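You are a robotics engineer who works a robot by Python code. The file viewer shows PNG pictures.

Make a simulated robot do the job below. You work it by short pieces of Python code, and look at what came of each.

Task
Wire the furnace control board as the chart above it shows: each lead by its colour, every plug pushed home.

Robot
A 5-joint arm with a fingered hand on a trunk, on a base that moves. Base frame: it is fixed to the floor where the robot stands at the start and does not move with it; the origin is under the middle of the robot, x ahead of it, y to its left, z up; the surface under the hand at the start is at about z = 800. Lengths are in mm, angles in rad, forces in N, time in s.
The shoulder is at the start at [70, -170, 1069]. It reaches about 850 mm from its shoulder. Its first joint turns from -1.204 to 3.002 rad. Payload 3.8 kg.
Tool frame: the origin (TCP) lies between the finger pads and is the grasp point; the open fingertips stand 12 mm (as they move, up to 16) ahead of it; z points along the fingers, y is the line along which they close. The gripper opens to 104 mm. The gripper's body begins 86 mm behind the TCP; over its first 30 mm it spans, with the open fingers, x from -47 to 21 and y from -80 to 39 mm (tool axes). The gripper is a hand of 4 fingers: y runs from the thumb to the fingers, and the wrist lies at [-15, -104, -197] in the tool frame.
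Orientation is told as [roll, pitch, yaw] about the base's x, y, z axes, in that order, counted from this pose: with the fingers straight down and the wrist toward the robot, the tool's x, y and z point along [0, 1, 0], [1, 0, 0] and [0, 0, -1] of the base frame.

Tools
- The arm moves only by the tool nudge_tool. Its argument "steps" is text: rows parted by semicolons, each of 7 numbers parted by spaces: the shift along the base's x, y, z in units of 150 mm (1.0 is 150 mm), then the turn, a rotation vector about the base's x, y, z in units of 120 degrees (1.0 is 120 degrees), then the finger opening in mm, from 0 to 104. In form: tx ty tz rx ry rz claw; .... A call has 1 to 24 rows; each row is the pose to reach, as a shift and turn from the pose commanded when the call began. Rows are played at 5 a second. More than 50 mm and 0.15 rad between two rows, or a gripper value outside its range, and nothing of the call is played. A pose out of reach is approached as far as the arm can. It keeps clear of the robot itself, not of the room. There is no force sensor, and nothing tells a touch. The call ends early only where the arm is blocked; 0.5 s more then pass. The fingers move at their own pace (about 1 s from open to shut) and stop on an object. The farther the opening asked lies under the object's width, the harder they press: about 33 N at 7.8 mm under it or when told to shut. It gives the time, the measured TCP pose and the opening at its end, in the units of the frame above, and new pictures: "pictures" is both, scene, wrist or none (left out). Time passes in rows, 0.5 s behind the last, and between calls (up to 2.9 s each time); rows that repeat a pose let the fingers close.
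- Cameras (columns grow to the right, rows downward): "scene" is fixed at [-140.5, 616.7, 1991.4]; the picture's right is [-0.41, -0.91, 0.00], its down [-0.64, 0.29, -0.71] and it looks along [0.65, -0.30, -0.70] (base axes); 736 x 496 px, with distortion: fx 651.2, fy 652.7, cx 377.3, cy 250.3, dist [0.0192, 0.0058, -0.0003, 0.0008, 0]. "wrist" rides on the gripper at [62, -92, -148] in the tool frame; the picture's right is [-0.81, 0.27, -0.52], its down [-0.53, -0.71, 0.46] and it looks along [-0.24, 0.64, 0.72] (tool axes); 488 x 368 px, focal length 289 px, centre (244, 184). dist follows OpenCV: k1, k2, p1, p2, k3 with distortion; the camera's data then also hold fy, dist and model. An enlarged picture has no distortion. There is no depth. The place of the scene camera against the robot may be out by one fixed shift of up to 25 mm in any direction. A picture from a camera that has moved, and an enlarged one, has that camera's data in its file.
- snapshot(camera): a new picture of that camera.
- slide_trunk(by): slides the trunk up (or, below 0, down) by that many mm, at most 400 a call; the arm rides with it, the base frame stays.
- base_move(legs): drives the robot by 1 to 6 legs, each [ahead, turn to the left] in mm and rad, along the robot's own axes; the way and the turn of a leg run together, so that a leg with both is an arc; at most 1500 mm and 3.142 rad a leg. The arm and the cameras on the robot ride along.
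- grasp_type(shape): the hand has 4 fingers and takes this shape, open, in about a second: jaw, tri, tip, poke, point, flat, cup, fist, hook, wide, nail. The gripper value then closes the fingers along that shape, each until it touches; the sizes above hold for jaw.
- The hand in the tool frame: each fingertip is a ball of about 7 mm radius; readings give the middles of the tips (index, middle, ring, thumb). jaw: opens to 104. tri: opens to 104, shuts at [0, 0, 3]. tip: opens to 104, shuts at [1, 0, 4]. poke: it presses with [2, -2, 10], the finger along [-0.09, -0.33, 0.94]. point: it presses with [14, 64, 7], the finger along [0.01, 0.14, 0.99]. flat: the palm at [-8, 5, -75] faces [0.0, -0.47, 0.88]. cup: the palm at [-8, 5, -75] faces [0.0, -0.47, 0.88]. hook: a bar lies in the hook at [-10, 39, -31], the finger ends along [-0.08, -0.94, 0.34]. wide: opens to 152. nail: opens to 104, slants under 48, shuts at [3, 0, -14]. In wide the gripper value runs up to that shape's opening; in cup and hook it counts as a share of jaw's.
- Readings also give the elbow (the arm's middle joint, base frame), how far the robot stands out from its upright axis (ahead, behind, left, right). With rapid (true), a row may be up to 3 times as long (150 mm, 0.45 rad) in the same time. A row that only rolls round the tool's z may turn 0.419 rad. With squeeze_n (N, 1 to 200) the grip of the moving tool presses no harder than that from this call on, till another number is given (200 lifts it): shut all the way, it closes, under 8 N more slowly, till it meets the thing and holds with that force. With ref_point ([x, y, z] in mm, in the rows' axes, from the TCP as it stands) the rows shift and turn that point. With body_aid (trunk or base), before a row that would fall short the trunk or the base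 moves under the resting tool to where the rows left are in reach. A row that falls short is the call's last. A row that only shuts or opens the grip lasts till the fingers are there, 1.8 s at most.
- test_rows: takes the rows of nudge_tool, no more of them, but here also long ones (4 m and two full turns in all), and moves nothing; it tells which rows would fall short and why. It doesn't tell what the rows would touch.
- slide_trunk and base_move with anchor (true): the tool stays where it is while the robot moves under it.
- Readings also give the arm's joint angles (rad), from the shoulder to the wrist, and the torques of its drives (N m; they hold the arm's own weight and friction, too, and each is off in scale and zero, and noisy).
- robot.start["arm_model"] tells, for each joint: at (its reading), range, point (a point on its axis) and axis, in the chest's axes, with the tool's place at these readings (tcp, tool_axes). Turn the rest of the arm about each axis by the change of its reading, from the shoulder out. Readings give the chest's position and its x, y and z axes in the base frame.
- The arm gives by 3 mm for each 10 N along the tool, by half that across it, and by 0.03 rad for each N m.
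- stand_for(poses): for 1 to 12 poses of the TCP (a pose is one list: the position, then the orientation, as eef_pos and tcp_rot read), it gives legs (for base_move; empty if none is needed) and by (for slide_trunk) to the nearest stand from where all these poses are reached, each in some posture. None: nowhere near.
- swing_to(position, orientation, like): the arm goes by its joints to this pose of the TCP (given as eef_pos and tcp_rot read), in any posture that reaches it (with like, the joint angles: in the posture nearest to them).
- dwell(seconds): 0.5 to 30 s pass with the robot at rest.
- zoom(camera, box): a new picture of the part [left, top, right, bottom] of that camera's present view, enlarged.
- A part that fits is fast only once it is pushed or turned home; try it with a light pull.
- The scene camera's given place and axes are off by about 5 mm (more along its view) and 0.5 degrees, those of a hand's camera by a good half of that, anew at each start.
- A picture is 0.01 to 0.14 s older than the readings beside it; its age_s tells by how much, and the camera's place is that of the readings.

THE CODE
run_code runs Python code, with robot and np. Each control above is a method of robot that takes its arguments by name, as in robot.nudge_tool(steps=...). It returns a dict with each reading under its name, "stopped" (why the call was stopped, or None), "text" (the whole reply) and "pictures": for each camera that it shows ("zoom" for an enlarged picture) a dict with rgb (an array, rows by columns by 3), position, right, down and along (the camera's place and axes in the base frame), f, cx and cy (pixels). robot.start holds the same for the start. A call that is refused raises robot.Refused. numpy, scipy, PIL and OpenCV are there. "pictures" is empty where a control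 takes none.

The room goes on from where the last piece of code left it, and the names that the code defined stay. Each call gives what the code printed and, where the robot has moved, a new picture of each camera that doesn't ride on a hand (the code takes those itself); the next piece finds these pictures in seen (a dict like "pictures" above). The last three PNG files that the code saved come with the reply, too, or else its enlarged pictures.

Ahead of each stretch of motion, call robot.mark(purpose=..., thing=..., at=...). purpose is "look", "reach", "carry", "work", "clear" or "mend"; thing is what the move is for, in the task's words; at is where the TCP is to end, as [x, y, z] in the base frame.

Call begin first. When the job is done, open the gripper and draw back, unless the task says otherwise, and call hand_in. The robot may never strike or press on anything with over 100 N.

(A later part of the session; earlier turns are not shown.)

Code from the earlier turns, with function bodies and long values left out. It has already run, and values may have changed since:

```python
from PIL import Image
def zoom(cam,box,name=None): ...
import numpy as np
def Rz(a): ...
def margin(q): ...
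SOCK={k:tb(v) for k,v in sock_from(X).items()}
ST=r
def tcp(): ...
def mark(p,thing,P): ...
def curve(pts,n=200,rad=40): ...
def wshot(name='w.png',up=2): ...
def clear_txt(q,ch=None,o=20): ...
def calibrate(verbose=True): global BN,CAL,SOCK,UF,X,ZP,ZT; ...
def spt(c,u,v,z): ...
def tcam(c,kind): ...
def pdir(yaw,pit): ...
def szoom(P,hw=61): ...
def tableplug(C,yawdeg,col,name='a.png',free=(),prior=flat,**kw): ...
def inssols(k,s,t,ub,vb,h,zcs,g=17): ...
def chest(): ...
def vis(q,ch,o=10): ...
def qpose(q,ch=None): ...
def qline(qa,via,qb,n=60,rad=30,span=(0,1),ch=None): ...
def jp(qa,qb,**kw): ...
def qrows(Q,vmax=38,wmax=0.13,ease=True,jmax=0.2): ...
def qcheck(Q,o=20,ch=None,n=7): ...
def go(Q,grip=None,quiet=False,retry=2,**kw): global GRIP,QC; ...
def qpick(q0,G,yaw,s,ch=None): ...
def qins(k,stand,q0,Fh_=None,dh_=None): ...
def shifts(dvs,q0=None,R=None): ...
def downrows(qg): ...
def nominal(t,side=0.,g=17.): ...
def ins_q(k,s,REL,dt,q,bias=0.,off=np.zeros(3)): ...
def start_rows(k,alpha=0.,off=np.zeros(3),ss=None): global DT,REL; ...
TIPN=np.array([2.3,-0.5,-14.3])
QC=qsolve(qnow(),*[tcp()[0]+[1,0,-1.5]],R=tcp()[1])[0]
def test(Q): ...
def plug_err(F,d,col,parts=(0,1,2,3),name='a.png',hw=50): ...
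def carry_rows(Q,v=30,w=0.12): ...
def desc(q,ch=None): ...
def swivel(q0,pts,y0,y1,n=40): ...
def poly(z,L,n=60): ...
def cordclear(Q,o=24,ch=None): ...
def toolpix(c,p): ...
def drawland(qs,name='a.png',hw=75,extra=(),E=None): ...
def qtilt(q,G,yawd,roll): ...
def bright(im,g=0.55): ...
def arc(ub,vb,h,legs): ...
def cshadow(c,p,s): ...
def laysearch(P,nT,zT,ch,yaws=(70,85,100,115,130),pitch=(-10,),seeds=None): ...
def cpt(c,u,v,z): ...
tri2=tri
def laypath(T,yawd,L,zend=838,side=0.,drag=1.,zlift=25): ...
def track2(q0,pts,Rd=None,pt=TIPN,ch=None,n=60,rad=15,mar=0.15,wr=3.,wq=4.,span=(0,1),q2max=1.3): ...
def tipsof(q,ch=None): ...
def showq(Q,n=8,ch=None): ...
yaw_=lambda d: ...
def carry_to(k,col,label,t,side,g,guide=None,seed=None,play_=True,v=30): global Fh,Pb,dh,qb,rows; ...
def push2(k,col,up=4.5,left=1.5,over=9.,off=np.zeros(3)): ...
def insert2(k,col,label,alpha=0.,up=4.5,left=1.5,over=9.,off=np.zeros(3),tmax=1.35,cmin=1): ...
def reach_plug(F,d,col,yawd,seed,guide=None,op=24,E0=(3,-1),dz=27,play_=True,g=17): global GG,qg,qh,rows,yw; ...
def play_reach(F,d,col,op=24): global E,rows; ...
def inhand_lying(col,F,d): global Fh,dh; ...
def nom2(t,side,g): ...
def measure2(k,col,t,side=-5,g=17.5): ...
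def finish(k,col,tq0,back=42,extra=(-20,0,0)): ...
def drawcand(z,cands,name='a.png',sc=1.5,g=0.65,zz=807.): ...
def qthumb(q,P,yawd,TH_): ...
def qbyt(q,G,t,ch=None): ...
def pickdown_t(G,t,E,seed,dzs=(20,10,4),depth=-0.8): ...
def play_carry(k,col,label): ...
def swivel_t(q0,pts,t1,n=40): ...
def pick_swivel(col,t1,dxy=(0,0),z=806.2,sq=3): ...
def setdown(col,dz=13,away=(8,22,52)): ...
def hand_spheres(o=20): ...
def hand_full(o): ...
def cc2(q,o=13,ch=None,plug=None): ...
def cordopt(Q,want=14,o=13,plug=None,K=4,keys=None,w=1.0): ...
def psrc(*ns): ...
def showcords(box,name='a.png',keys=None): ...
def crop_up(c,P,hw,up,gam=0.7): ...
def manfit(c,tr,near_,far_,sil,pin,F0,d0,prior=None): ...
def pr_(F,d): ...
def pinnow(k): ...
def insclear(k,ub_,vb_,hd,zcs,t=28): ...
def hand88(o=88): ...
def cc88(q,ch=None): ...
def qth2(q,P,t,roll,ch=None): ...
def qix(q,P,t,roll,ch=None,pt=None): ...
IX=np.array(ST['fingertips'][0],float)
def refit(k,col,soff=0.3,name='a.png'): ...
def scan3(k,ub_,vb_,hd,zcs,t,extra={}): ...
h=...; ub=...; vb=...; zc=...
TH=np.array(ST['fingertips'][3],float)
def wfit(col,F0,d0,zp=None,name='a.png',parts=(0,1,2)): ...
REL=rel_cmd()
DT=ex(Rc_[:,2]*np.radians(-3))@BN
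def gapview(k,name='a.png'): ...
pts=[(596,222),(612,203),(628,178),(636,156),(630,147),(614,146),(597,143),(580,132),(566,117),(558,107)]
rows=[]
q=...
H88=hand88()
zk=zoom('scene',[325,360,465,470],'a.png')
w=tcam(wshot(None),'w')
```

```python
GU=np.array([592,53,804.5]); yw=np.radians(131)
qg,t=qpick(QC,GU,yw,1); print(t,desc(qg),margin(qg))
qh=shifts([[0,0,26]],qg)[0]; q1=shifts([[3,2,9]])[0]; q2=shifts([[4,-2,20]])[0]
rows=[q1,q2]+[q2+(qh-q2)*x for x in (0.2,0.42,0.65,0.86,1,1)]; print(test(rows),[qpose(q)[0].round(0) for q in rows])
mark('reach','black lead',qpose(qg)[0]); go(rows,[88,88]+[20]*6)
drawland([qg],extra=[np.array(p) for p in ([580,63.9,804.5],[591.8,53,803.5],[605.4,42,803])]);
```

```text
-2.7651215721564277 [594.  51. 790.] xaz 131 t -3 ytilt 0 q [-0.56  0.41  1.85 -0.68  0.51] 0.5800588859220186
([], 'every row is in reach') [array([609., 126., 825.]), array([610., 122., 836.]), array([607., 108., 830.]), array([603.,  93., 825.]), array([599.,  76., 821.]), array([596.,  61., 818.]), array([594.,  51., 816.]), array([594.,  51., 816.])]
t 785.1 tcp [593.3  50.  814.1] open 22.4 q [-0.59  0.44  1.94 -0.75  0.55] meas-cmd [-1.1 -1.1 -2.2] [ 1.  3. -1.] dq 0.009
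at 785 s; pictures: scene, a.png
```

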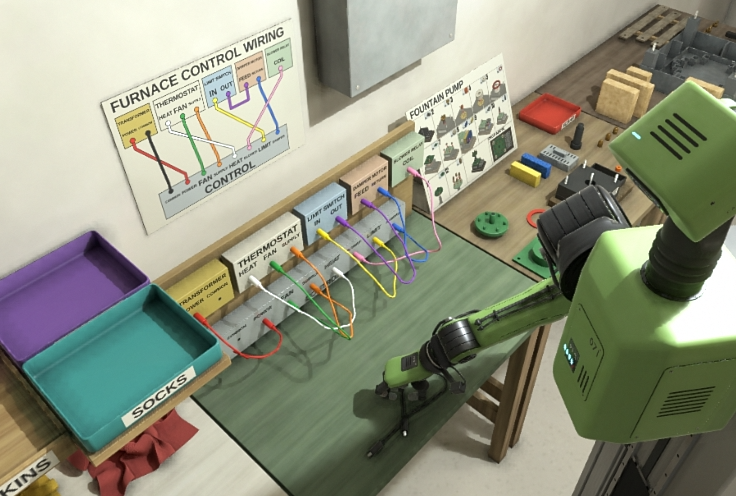

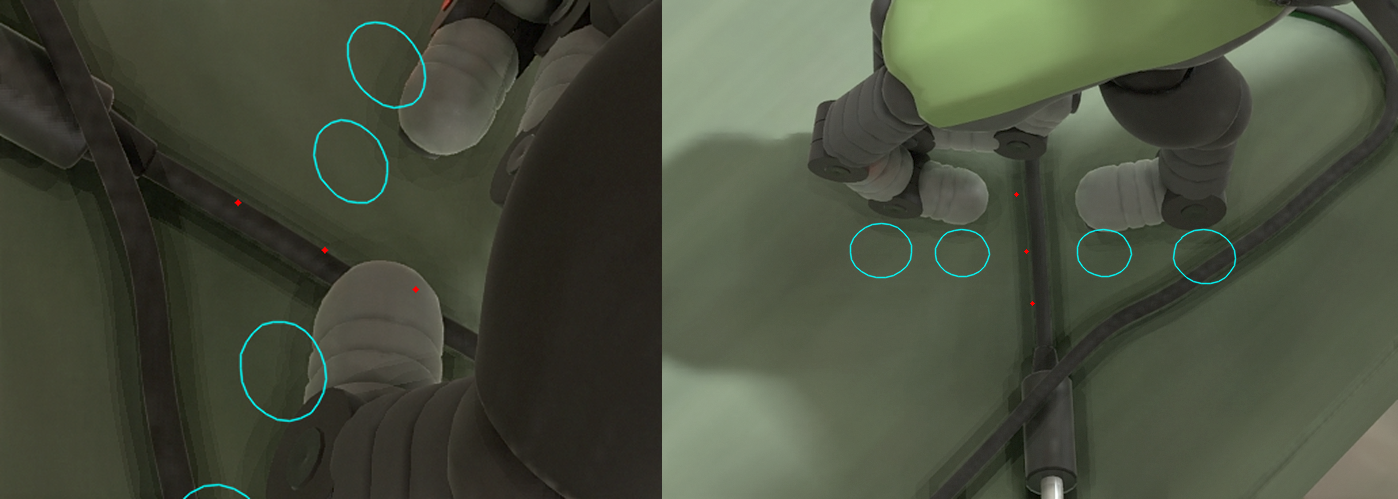

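```python
w=tcam(wshot('b.png',2),'w')
GU=np.array([602.8,40.8,804.5]); yw=np.radians(140); qg,t=qpick(QC,GU,yw,1); print(t)
drawland([qg],E=np.zeros(3),extra=[GU]);
```

```text
-9.696303999362987
at 785 s; pictures: b.png, a.png
```

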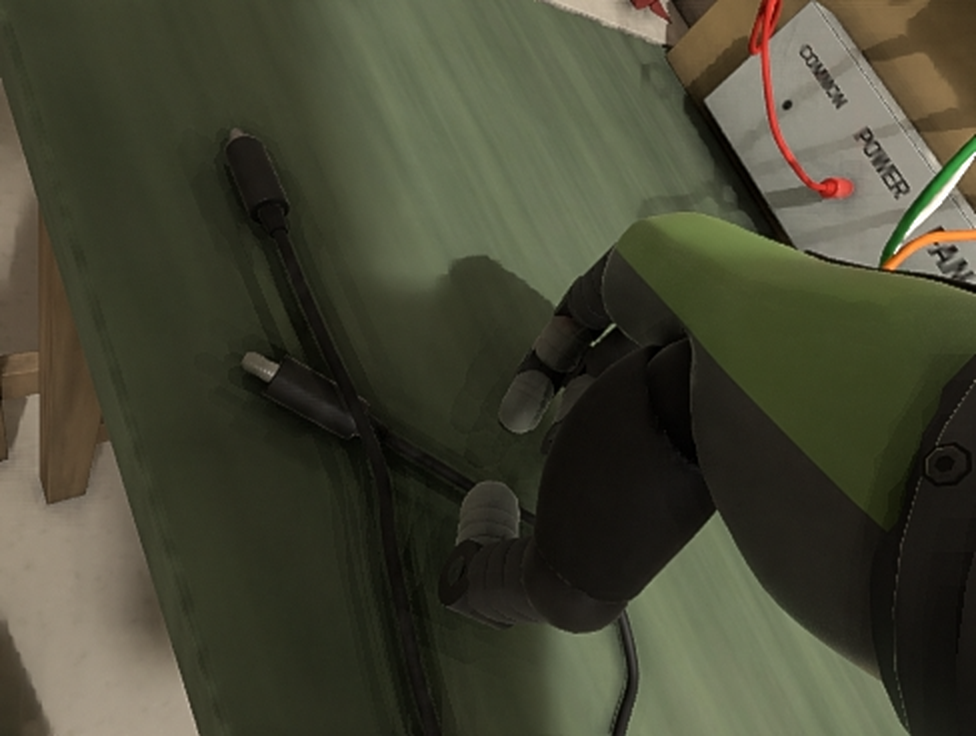

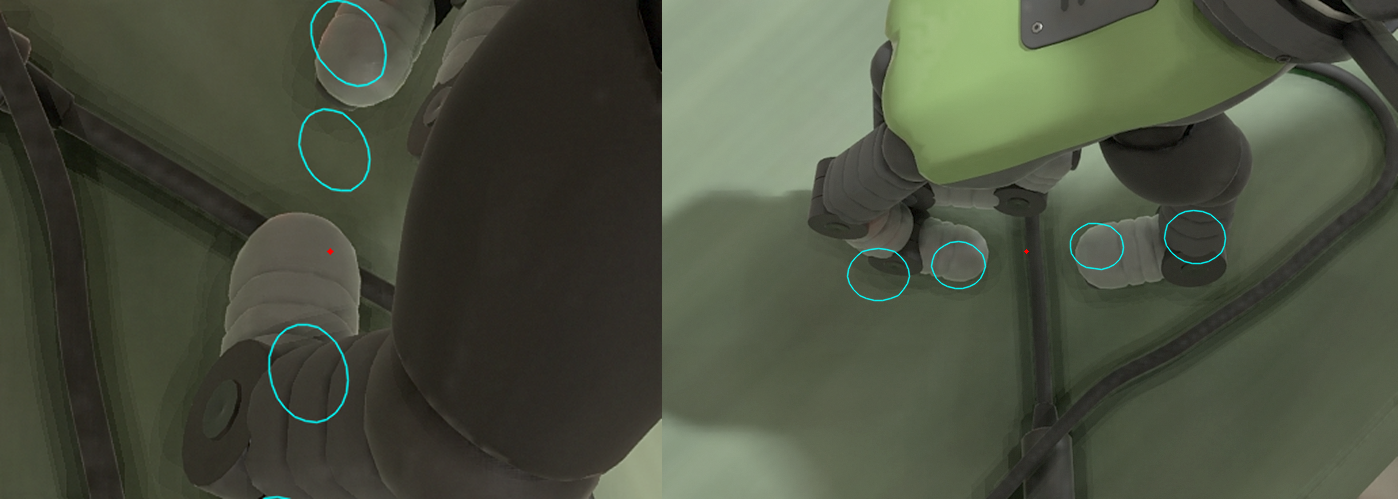

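```python
GU=GU+[-1.0,-1.0,0]; qg,t=qpick(QC,GU,yw,1); qa=shifts([[0,0,17]],qg)[0]
rows=[(QC+qa)/2,qa]+shifts([[0,0,8],[0,0,3],[0,0,0]],qg)
go(rows,20,quiet=True); go([QC]*4,0,squeeze_n=8)
P0=tipsof(QC); pts=[P0,P0+[0,0,10],P0+[6,-4,50],P0+[18,-2,95],[635,55,935]]
QL=track2(QC,pts,wr=3.,n=60,Rd=Rz(np.radians(-10))@qpose(QC)[1]); LR=qrows(QL,22,0.1); print(len(LR),test(LR))
mark('carry','short black plug out from under its cord',qpose(QL[-1])[0]); go(LR,0,squeeze_n=9)
zk=zoom('scene',[325,330,485,470],'a.png'); wshot('b.png',2);
```

```text
t 787.7 tcp [605.1  39.4 795.5] open 1.4 q [-0.58  0.44  1.84 -0.64  0.34] meas-cmd [-0.5  2.2  4.7] [ 9. -4.  3.] dq 0.007
8 ([], 'every row is in reach')
t 789.8 tcp [639.7  52.2 917.9] open 0.0 q [-0.58  0.7   2.24 -1.1   0.72] meas-cmd [ 0.8  0.3 -3.5] [2. 1. 4.] dq 0.013
at 790 s; pictures: scene, a.png, b.png
```

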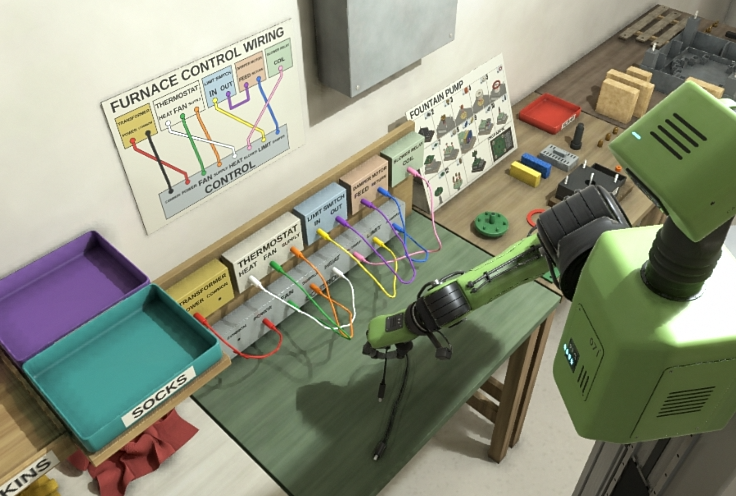

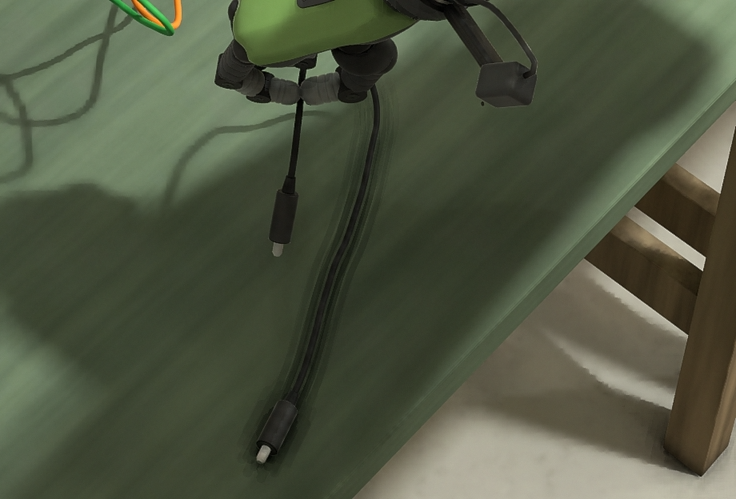

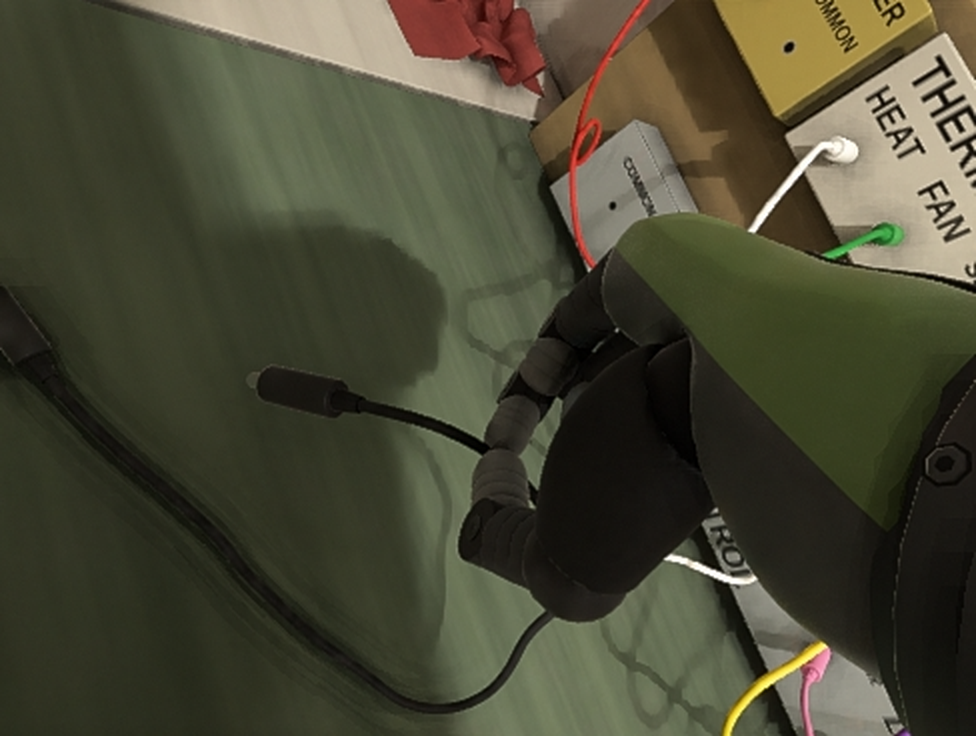

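```python
w=tcam(wshot(None),'w'); ck=tcam(zk,'s')
print('pin',tri2(ck,(277,255),w,(248/2,380/2),[600,100,880]),'neck',tri2(ck,(291,180),w,(362/2,405/2),[610,80,910]))
print(np.array([spt(zk,*p) for p in [(266,447,807),(286,403,807),(315,330,803),(335,260,803),(365,185,803),(378,115,803)]]).round(0))
print([cpt(w,p[0]/2,p[1]/2,803).round(0) for p in ((300,630),(400,703),(440,710))])
P0=tipsof(QC); pts=[P0,[662,80,912],[678,92,880],[682,76,845],[684,64,822],[684,63,813]]
q=QC; Q=[]; R0=qpose(QC)[1]; t0=np.degrees(np.arcsin(R0[2,0])); print(desc(QC))
C_=curve(pts,60,15); qe,ye=qbyt(QC,C_[-1],14); print(ye)
Q=track2(QC,pts,Rd=qpose(qe)[1],wr=6.,n=60,span=(0,0.55)); showq(Q); print(margin(Q).min(),[{k:int(v.min()) for k,v in cc2(q,24).items() if v.min()<45} for q in Q[::10]],{k:int(v.min()) for k,v in cc2(Q[-1],24).items() if v.min()<45})
```

```text
pin (array([600., 111., 868.]), np.float64(0.7)) neck (array([613.,  86., 903.]), np.float64(0.7))
[[548. 177. 807.]
 [558. 150. 807.]
 [579. 103. 803.]
 [602.  61. 803.]
 [623.   9. 803.]
 [652. -35. 803.]]
[array([618.,  21., 803.]), array([650., -28., 803.]), array([668., -41., 803.])]
[639.  52. 921.] xaz 130 t -10 ytilt 2 q [-0.59  0.71  2.25 -1.11  0.73]
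98.90829746037211
   [635.  55. 935.] xaz 130 t -10 ytilt 2 q [-0.59  0.71  2.25 -1.11  0.73]
   [648.  67. 924.] xaz 123 t -6 ytilt 3 q [-0.53  0.66  2.18 -1.09  0.8 ]
   [660.  78. 912.] xaz 114 t 1 ytilt 4 q [-0.48  0.63  2.1  -1.06  0.95]
   [671.  87. 894.] xaz 104 t 9 ytilt 2 q [-0.44  0.58  2.01 -1.    1.13]
   [678.  89. 874.] xaz 99 t 14 ytilt 1 q [-0.42  0.56  1.93 -0.94  1.23]
   [681.  80. 853.] xaz 99 t 14 ytilt 1 q [-0.42  0.55  1.85 -0.86  1.22]
   [683.  71. 835.] xaz 99 t 14 ytilt 0 q [-0.43  0.54  1.78 -0.79  1.21]
   [684.  63. 813.] xaz 99 t 14 ytilt -0 q [-0.42  0.52  1.69 -0.71  1.19]
0.26456396166663954 [{}, {}, {}, {'orange': 38, 'green': 28}, {'orange': 22, 'green': 16}, {'orange': 22, 'green': 15}] {'orange': 22, 'green': 20}
at 790 s; pictures: none, as the robot has not moved
```

```python
rows=qrows(Q,20,0.1); print(len(rows),test(rows)); mark('carry','short black plug',qpose(Q[-1])[0]); go(rows,0,squeeze_n=9)
zk=zoom('scene',[310,345,440,470],'a.png'); w=tcam(wshot('b.png',2),'w')
```

```text
12 ([], 'every row is in reach')
t 793.0 tcp [683.1  64.9 796.5] open 0.0 q [-0.41  0.51  1.69 -0.7   1.18] meas-cmd [-1.1  0.7 -2.1] [1. 2. 1.] dq 0.008
at 793 s; pictures: scene, a.png, b.png
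```

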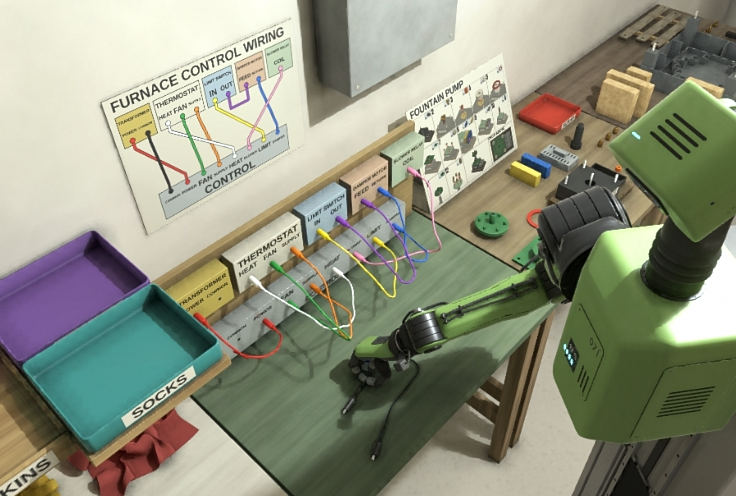

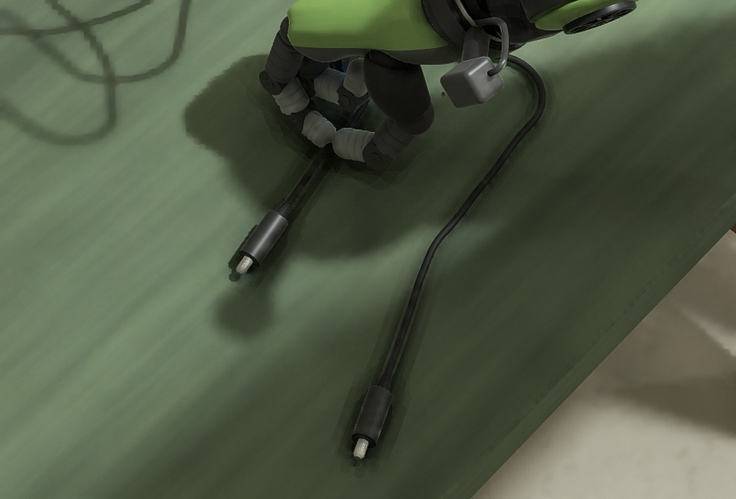

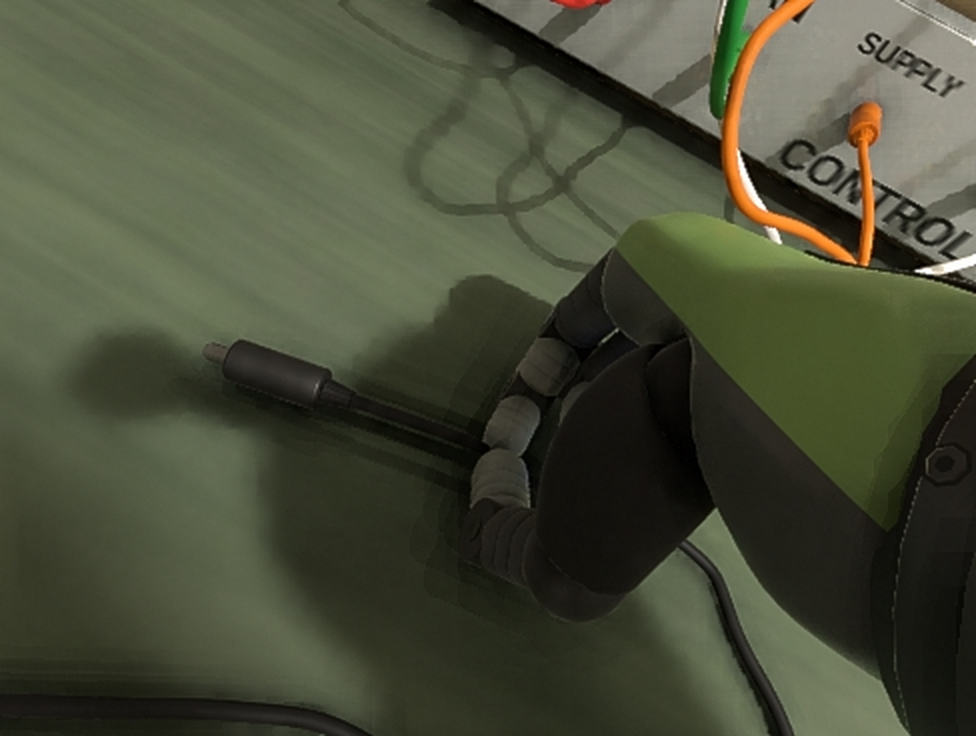

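```python
z=zoom('scene',[325,385,379,421]); F0=spt(zk,246,262,807.6); R0_=spt(zk,276,218,807.6); d0=(F0-R0_)/np.linalg.norm(F0-R0_); print(F0,yaw_(d0))
F,d=tableplug((F0+R0_)/2,yaw_(d0),'black',name='b.png')[:2]; FK2,dK2=F.copy(),d.copy()
GG=FK2-17.5*dK2; GG[2]=806.
for t_ in (29,33,36): q,y=qbyt(QC,GG,t_); print(t_,y,{k:int(v.min()) for k,v in cc2(q,24).items() if v.min()<45})
```

```text
[665.402 149.548 807.6  ] 103.94031016866327
F [666.103 146.759 807.573] yaw,pitch [102.1  -0.2] [] sd [0.12 0.1  0.17] [0.3 0.5] n [52] rms 0.7
29 95.47103401650777 {'green': 39}
33 94.29622656999585 {'green': 39}
36 93.6184348814788 {'orange': 44, 'green': 39}
at 793 s; pictures: b.png
```

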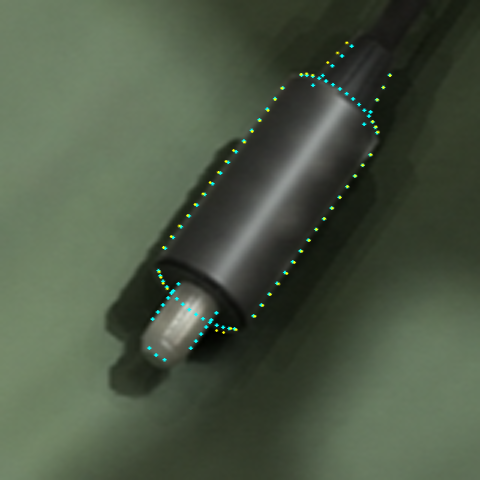

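```python
FK2=FK2+1.0*dK2; GG=FK2-17.5*dK2; GG[2]=806.
qg,y=qbyt(QC,GG,36); qh=shifts([[0,0,24]],qg)[0]; q1=shifts([[0,2,9]])[0]
rows=[QC,QC,q1]+qrows(jp(q1,qh,o=24,cl=10),22,0.12); print(len(rows),test(rows))
mark('reach','black plug',qpose(qg)[0]); go(rows,24)
E=plug_err(FK2,dK2,'black',name='b.png'); rows=pickdown_t(GG,36,E,QC); drawland([rows[-1]],E=E);
```

```text
8 ([], 'every row is in reach')
t 795.6 tcp [670.5 137.1 815.7] open 23.7 q [-0.38  0.42  1.63 -0.42  1.4 ] meas-cmd [ 0.8 -0.1 -1.4] [ 1.  1. -2.] dq 0.015
F [661.243 146.026 807.633] yaw,pitch [109.4  -0. ] [] sd [0.14 0.08 0.17] [0.4 0.6] n [33] rms 1.18
reading error [ 2.9  1.2 -0. ] true-cmd [ 3.8  1.1 -1.4]
yaw 94.0
at 796 s; pictures: scene, b.png, a.png
```

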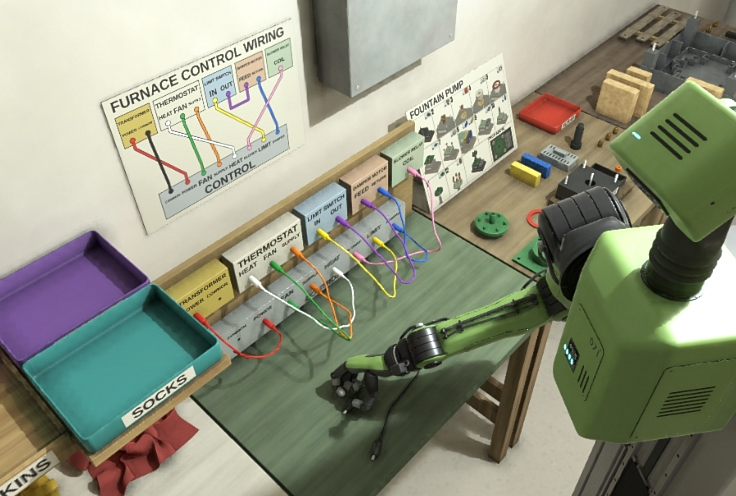

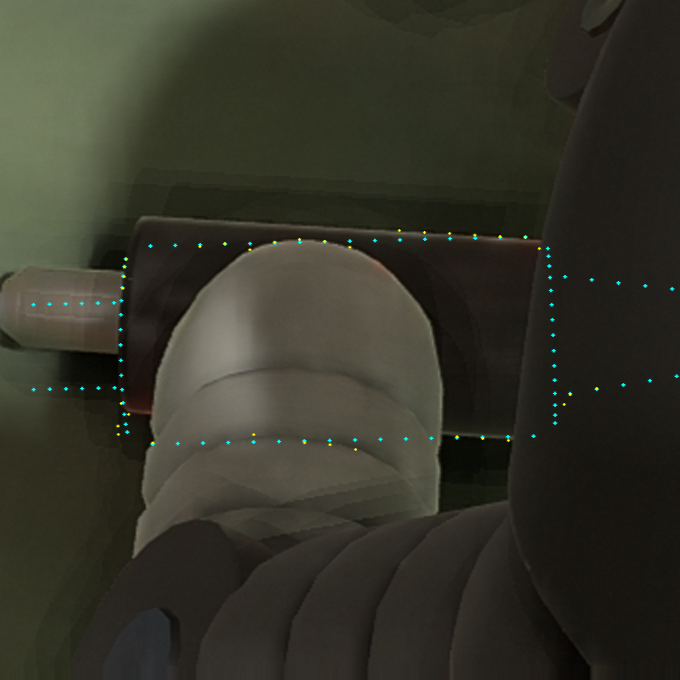

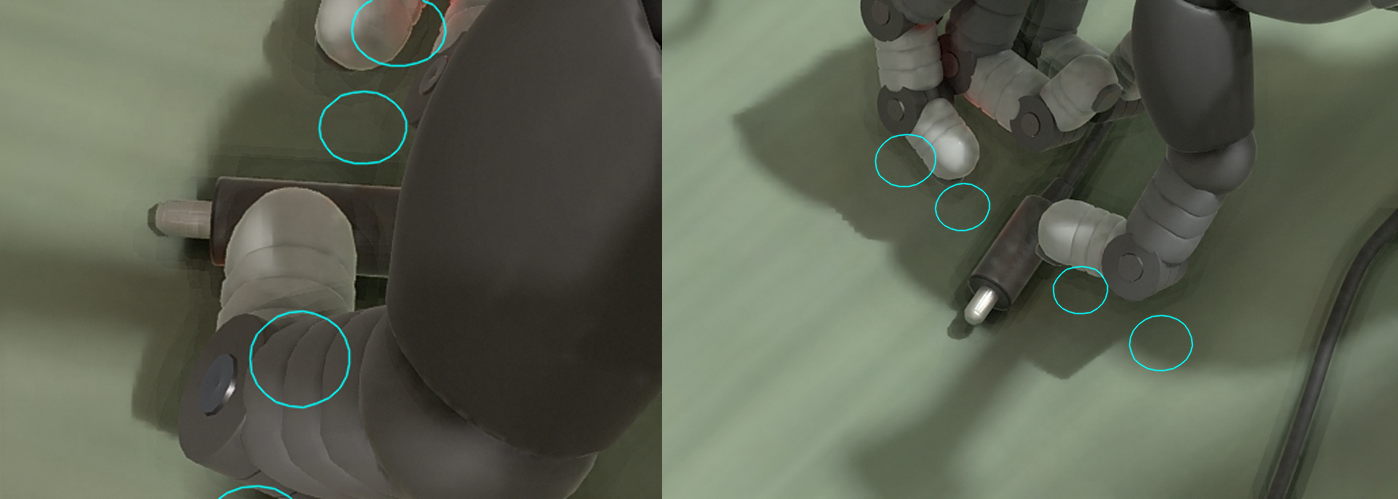

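```python
E=np.array([2.8,1.0,-1.4]); rows=pickdown_t(GG,36,E,QC)
go(rows,24,quiet=True); go([QC]*4,0,squeeze_n=5)
P=tcp()[0]+tcp()[1]@TIPN; d=pdir(np.radians(98),0); t_,s_,g_=inhand_lying('black',np.r_[(P+17.5*d)[:2],807.6],d)
Fh,dh=nominal(34,-4,17.5)
S=inssols('cCOMMON',1,34,ub,vb,h,np.array([zc])); S=S[S[:,2]==0]; seed=S[S[:,3].argmax()][4:]
for s_ in (30,22,16,0):
    q=qins('cCOMMON',s_,seed); print(s_,desc(q),margin(q).round(2),clear_txt(q,o=13),{k:(int(v.min()),int(v.argmin())) for k,v in cc2(q,13,plug=(Fh,dh)).items() if v.min()<45},vis(q,chest()))
```

```text
yaw 93.9
t 799.0 tcp [670.8 137.5 795.9] open 4.6 q [-0.35  0.39  1.54 -0.35  1.35] meas-cmd [4.  1.3 3.6] [ -3. -13.   7.] dq 0.011
F [666.02 148.78 807.82] yaw,pitch [98.9  0.6] scene off [0.24 0.14] sd [0.1  0.06 0.16] [0.3 0.5] n [44, 34] rms 0.88
in tool [16.4 -3.7 -2.9]
t,side,grip (np.float64(35.1), np.float64(-4.6), np.float64(-18.3))
30 [892. 211. 855.] xaz -26 t 22 ytilt -42 q [ 0.5   0.36  0.89 -1.14  2.78] 0.22 {'table': (40, 2), 'strip': (40, 1), 'dev': (50, 12)} {'white': (31, 12), 'red': (-6, 16)} [1, 0, 5]
22 [900. 211. 855.] xaz -26 t 22 ytilt -41 q [ 0.53  0.36  0.83 -1.11  2.77] 0.23 {'table': (40, 2), 'strip': (32, 1), 'dev': (42, 12), 'back': (74, 1)} {'white': (28, 12), 'red': (-8, 16)} [0, 0, 5]
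16 [906. 211. 855.] xaz -26 t 22 ytilt -41 q [ 0.56  0.36  0.79 -1.09  2.76] 0.24 {'table': (40, 2), 'strip': (26, 1), 'dev': (36, 12), 'back': (68, 1)} {'white': (26, 12), 'red': (-5, 18)} [0, 0, 5]
0 [922. 211. 855.] xaz -26 t 22 ytilt -42 q [ 0.64  0.37  0.64 -1.01  2.73] 0.27 {'table': (40, 2), 'strip': (10, 1), 'dev': (20, 12), 'back': (52, 1), 'wall': (75, 1)} {'white': (22, 12), 'red': (-7, 7)} [0, 0, 5]
at 799 s; pictures: scene, a.png
```

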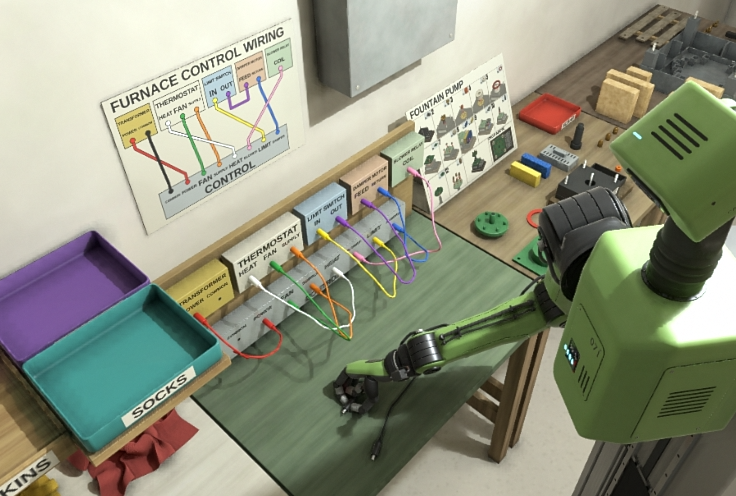

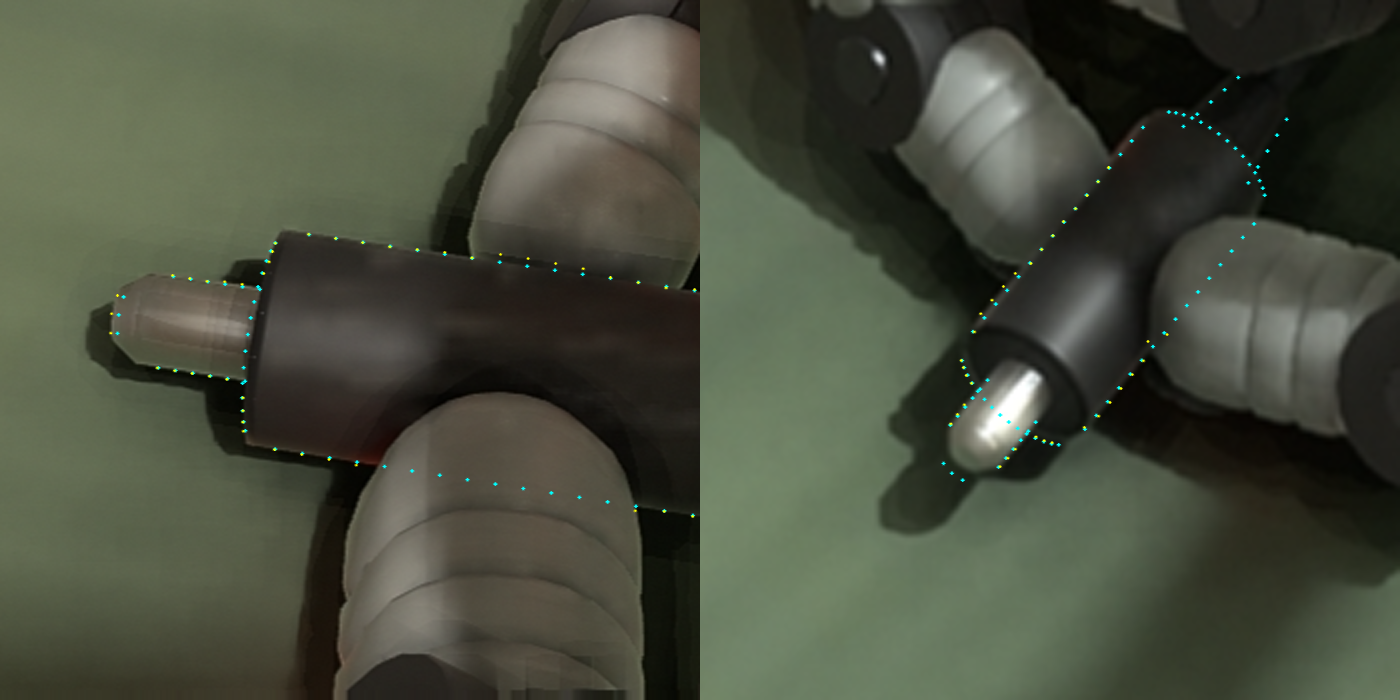

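```python
P_,R_=tcp(); ft=np.array(ST['fingertips']); print(ft, ST['opening'], ST['joint torques'])
F=np.array([666.02,148.78,807.82]); d=pdir(np.radians(98.9),np.radians(0.6))
for i in (0,3):
    T_=P_+R_@ft[i]; a=T_-F; s_=a@d; a=a-d*s_; print(T_.round(1),'along',round(s_,1),'side',round(np.hypot(a[0],a[1]),1),'up',round(a[2],1),'dist',np.linalg.norm(a).round(1))
for i in (1,2): print((P_+R_@ft[i]).round(1))
cs=szoom(F-20*d,40); Image.fromarray(bright(cs['rgb'],0.6)).save('a.png')
```

```text
[[  3.4   8.8 -12.4]
 [ -7.9  -2.1 -55.4]
 [-24.6  -5.3 -62. ]
 [  4.3 -15.3 -14.2]] 4.6 [-1.7, 2.92, -1.68, 1.37, -0.19, -0.9, 0.01]
[679.7 133.7 808.1] along -17.1 side 11.2 up 0.4 dist 11.2
[655.7 131.5 809.7] along -15.4 side 12.9 up 2.1 dist 13.0
[671.   98.6 836.2]
[669.2  81.  831.8]
at 799 s; pictures: a.png
```

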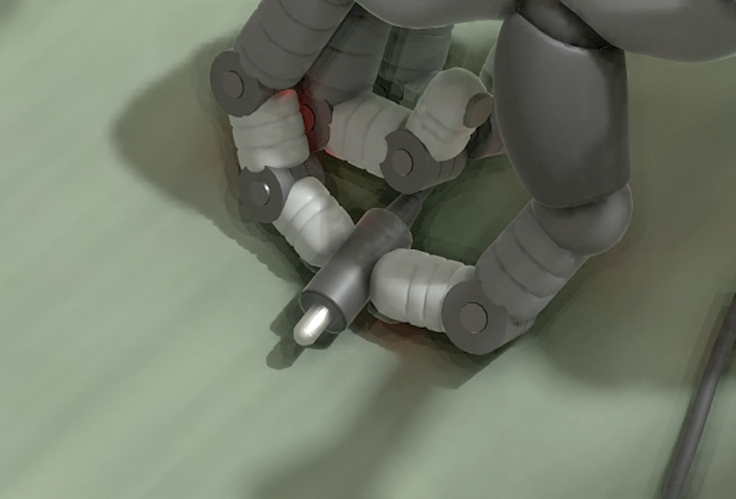

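```python
Fh,dh=nominal(34,-5,17.5); k='cCOMMON'
qb=qins(k,19,seed); Pb=qpose(qb)[0]; qa=shifts([[-12,-8,42]],qb)[0]; qa1=shifts([[-2,-6,26]],qb)[0]; qa2=shifts([[0,-3,10]],qb)[0]
q1=shifts([[0,0,18]])[0]
Qm=jp(q1,qa,guide=[[700,165,885],[790,195,910]],wg=3,o=13,cl=20); Qm=cordopt(Qm,want=16,o=13,plug=(Fh,dh))
Q=np.vstack([qline(QC,[],q1,n=5),Qm,[qa1,qa2,qb]]); qcheck(Q,o=13); showq(Q)
rows=carry_rows(Q,30); print(len(rows),test([QC]+rows[:23]))
for q in rows[-9:]: print(tipsof(q).round(0),{k_:(int(v.min()),int(v.argmin())) for k_,v in cc2(q,13,plug=(Fh,dh)).items() if v.min()<25},clear_txt(q,o=13))
```

```text
clearance before [39 34 34 32 33 35 36 34 33 30 20 17] after [39 34 33 32 33 35 36 33 32 29 19 18]
margins [0.77 0.53 0.7  0.68 0.2 ] clear {'table': (-2, 0), 'strip': (29, 1), 'dev': (37, 12), 'back': (71, 1)} path [(666, 136, 792), (672, 141, 823), (698, 159, 866), (742, 178, 895), (798, 192, 904), (853, 201, 900), (902, 211, 854)]
   [667. 130. 805.] xaz 94 t 36 ytilt -0 q [-0.36  0.39  1.54 -0.35  1.36]
   [670. 132. 830.] xaz 91 t 37 ytilt -1 q [-0.38  0.42  1.65 -0.45  1.44]
   [690. 146. 868.] xaz 71 t 41 ytilt -10 q [-0.34  0.45  1.77 -0.69  1.72]
   [721. 163. 897.] xaz 48 t 41 ytilt -18 q [-0.24  0.45  1.81 -0.92  1.99]
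   [764. 176. 912.] xaz 25 t 39 ytilt -26 q [-0.08  0.43  1.74 -1.11  2.23]
   [811. 187. 915.] xaz 3 t 34 ytilt -33 q [ 0.11  0.41  1.57 -1.25  2.46]
   [855. 194. 911.] xaz -16 t 27 ytilt -38 q [ 0.32  0.39  1.31 -1.33  2.67]
   [897. 203. 865.] xaz -27 t 22 ytilt -41 q [ 0.56  0.36  0.8  -1.11  2.77]
21 ([], 'every row is in reach')
[796. 184. 915.] {} {}
[811. 187. 915.] {} {}
[826. 190. 914.] {} {}
[842. 192. 912.] {'red': (19, 15)} {}
[859. 194. 910.] {'white': (22, 23), 'red': (21, 15)} {'strip': (67, 0)}
[876. 195. 908.] {'white': (16, 23)} {'strip': (51, 1), 'dev': (63, 12)}
[892. 197. 896.] {'white': (16, 23), 'red': (15, 3)} {'table': (71, 2), 'strip': (34, 1), 'dev': (45, 12), 'back': (76, 1)}
[897. 201. 875.] {'red': (-1, 16)} {'table': (50, 2), 'strip': (29, 1), 'dev': (38, 12), 'back': (71, 1)}
[897. 203. 865.] {'red': (-6, 16)} {'table': (40, 2), 'strip': (29, 1), 'dev': (37, 12), 'back': (71, 1)}
at 799 s; pictures: scene
```

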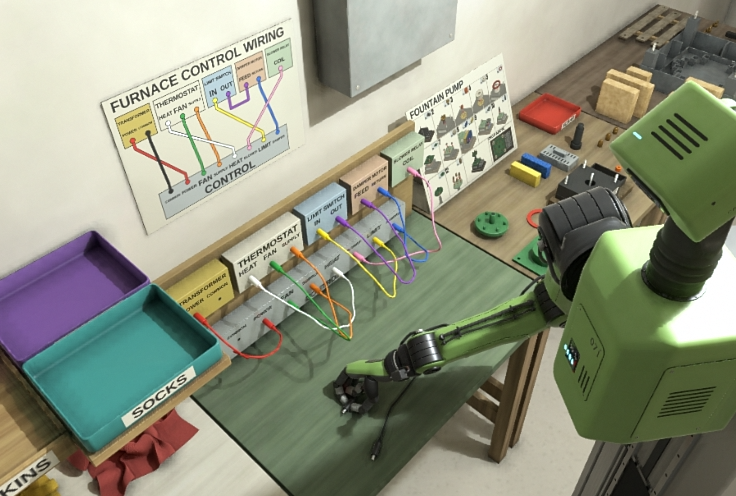

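```python
mark('carry','black plug to CONTROL COMMON',Pb); go([QC]+rows+[rows[-1]],0,squeeze_n=13); measure2(k,'black',34,side=-5,g=17.5)
z=zoom('scene',[175,280,335,400],'b.png')
```

```text
t 804.0 tcp [901.6 209.7 852.1] open 2.5 q [ 0.55  0.36  0.79 -1.1   2.77] meas-cmd [-1.3 -1.6 -2.8] [0. 1. 0.] dq 0.009
cCOMMON off mm [-0.83 -1.9 ] score 0.76 dist 176
pose fix [-1.08  1.69 -0.07] [-0.2 -0.1  0.5] rms 0.72 ['cCOMMON']
F [915.08 204.4  864.4 ] yaw,pitch [-0.8  4.3] scene off [-0.28  0.83] sd [0.07 0.06 0.34] [0.1 0.5] n [51, 32] rms 1.04
in hand [19.62 -4.14 -3.59] t 30.0 side -7.0 grip at -18.7 axis-tips [0.2 2.2 0.1]
pin tip - socket [-9.92 -1.77  0.34]  front face - socket [-18.79  -1.64  -0.33]
at 804 s; pictures: scene, s.png, a.png, b.png
```

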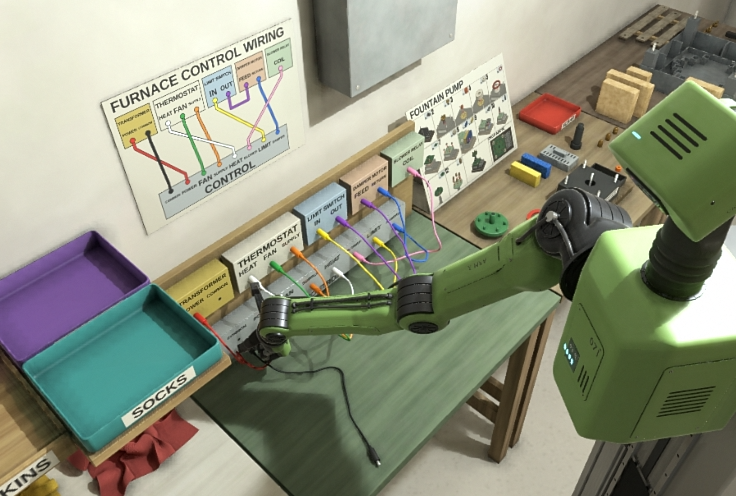

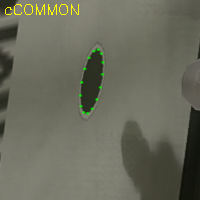

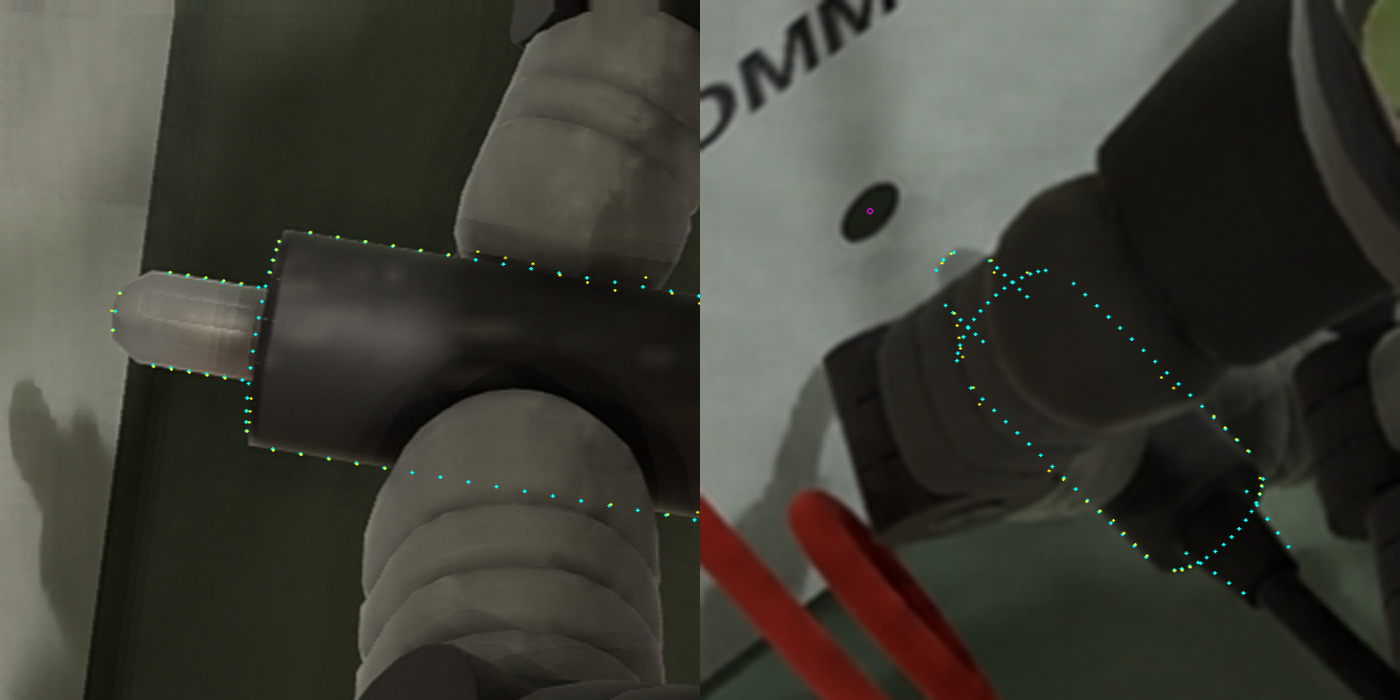

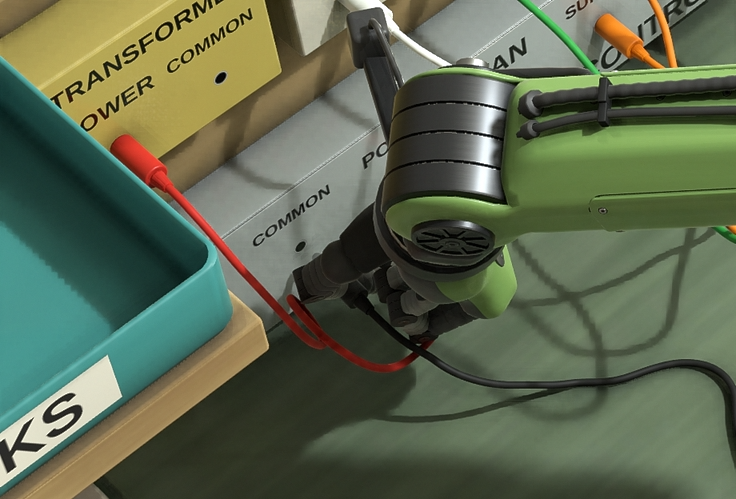

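```python
def plugclear(q,keys,o=6):
    P,R=qpose(q); H=hand_full(o); pts=P+H[:,:3]@R.T; out={}
    for kk in keys:
        C=np.array([SOCK[kk]-BN*s_ for s_ in np.arange(2,38,3.)]); rr=np.where(np.arange(2,38,3.)<=29,6.4,3.5); D=np.linalg.norm(pts[:,None]-C[None],axis=2)-H[:,3:]-rr; out[kk]=(round(D.min(),1),int(D.min(1).argmin()))
    return out
for al in (0,0.4,0.8):
    rows=start_rows(k,al,ss=[13.5,11,8.8,6.5,4.6]); qf=ins_q(k,-1,REL,DT,rows[-1]); print(al,desc(qf),plugclear(qf,['cPOWER','hHEAT']),plugclear(qf,['cPOWER'],24))
```

```text
at flush {'table': (44, 2), 'strip': (10, 1), 'dev': (4, 12), 'back': (46, 12), 'wall': (69, 12)} margin 0.15
0 [922. 212. 856.] xaz -24 t 19 ytilt -38 q [ 0.76  0.37  0.45 -1.03  2.66] {'cPOWER': (np.float64(8.0), 3), 'hHEAT': (np.float64(27.7), 12)} {'cPOWER': (np.float64(3.1), 3)}
at flush {'table': (43, 2), 'strip': (10, 1), 'dev': (10, 12), 'back': (52, 12), 'wall': (75, 12)} margin 0.22
0.4 [922. 212. 856.] xaz -25 t 20 ytilt -39 q [ 0.72  0.37  0.53 -1.03  2.69] {'cPOWER': (np.float64(8.4), 3), 'hHEAT': (np.float64(25.1), 12)} {'cPOWER': (np.float64(4.0), 3)}
at flush {'table': (42, 2), 'strip': (10, 1), 'dev': (16, 12), 'back': (52, 1), 'wall': (75, 1)} margin 0.24
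0.8 [923. 213. 856.] xaz -26 t 21 ytilt -41 q [ 0.67  0.37  0.59 -1.03  2.72] {'cPOWER': (np.float64(8.9), 3), 'hHEAT': (np.float64(22.1), 12)} {'cPOWER': (np.float64(5.1), 3)}
at 804 s; pictures: none, as the robot has not moved
```

```python
r=insert2('cCOMMON','black','CONTROL COMMON',alpha=0.5,up=4.2,left=3.2,over=9,cmin=5); print(r)
```

```text
alpha 0.5 {'table': (43, 2), 'strip': (10, 1), 'dev': (11, 12), 'back': (52, 1), 'wall': (75, 1)} {'white': (22, 0), 'orange': (100, 0), 'green': (69, 0), 'yellow': (202, 0), 'blue': (373, 0), 'pink': (290, 0), 'purple': (253, 0), 'red': (-3, 0)} margin 0.18
t 805.7 tcp [914.6 211.2 854.3] open 2.5 q [ 0.67  0.36  0.6  -1.06  2.72] meas-cmd [-2.  -1.3 -1.3] [-2.  1. -6.] dq 0.004
torque at start 0.63
t 807.6 tcp [922.  213.2 854.5] open 0.8 q [ 0.74  0.37  0.47 -1.    2.7 ] meas-cmd [-8.3 -2.5 -5.9] [-6.  7. -5.] dq 0.021
torque 3.09
cCOMMON front face - socket [ 0.91 -0.12  0.05] n 31
0.9111181886897661
at 808 s; pictures: scene, c.png, b.png, a.png
```

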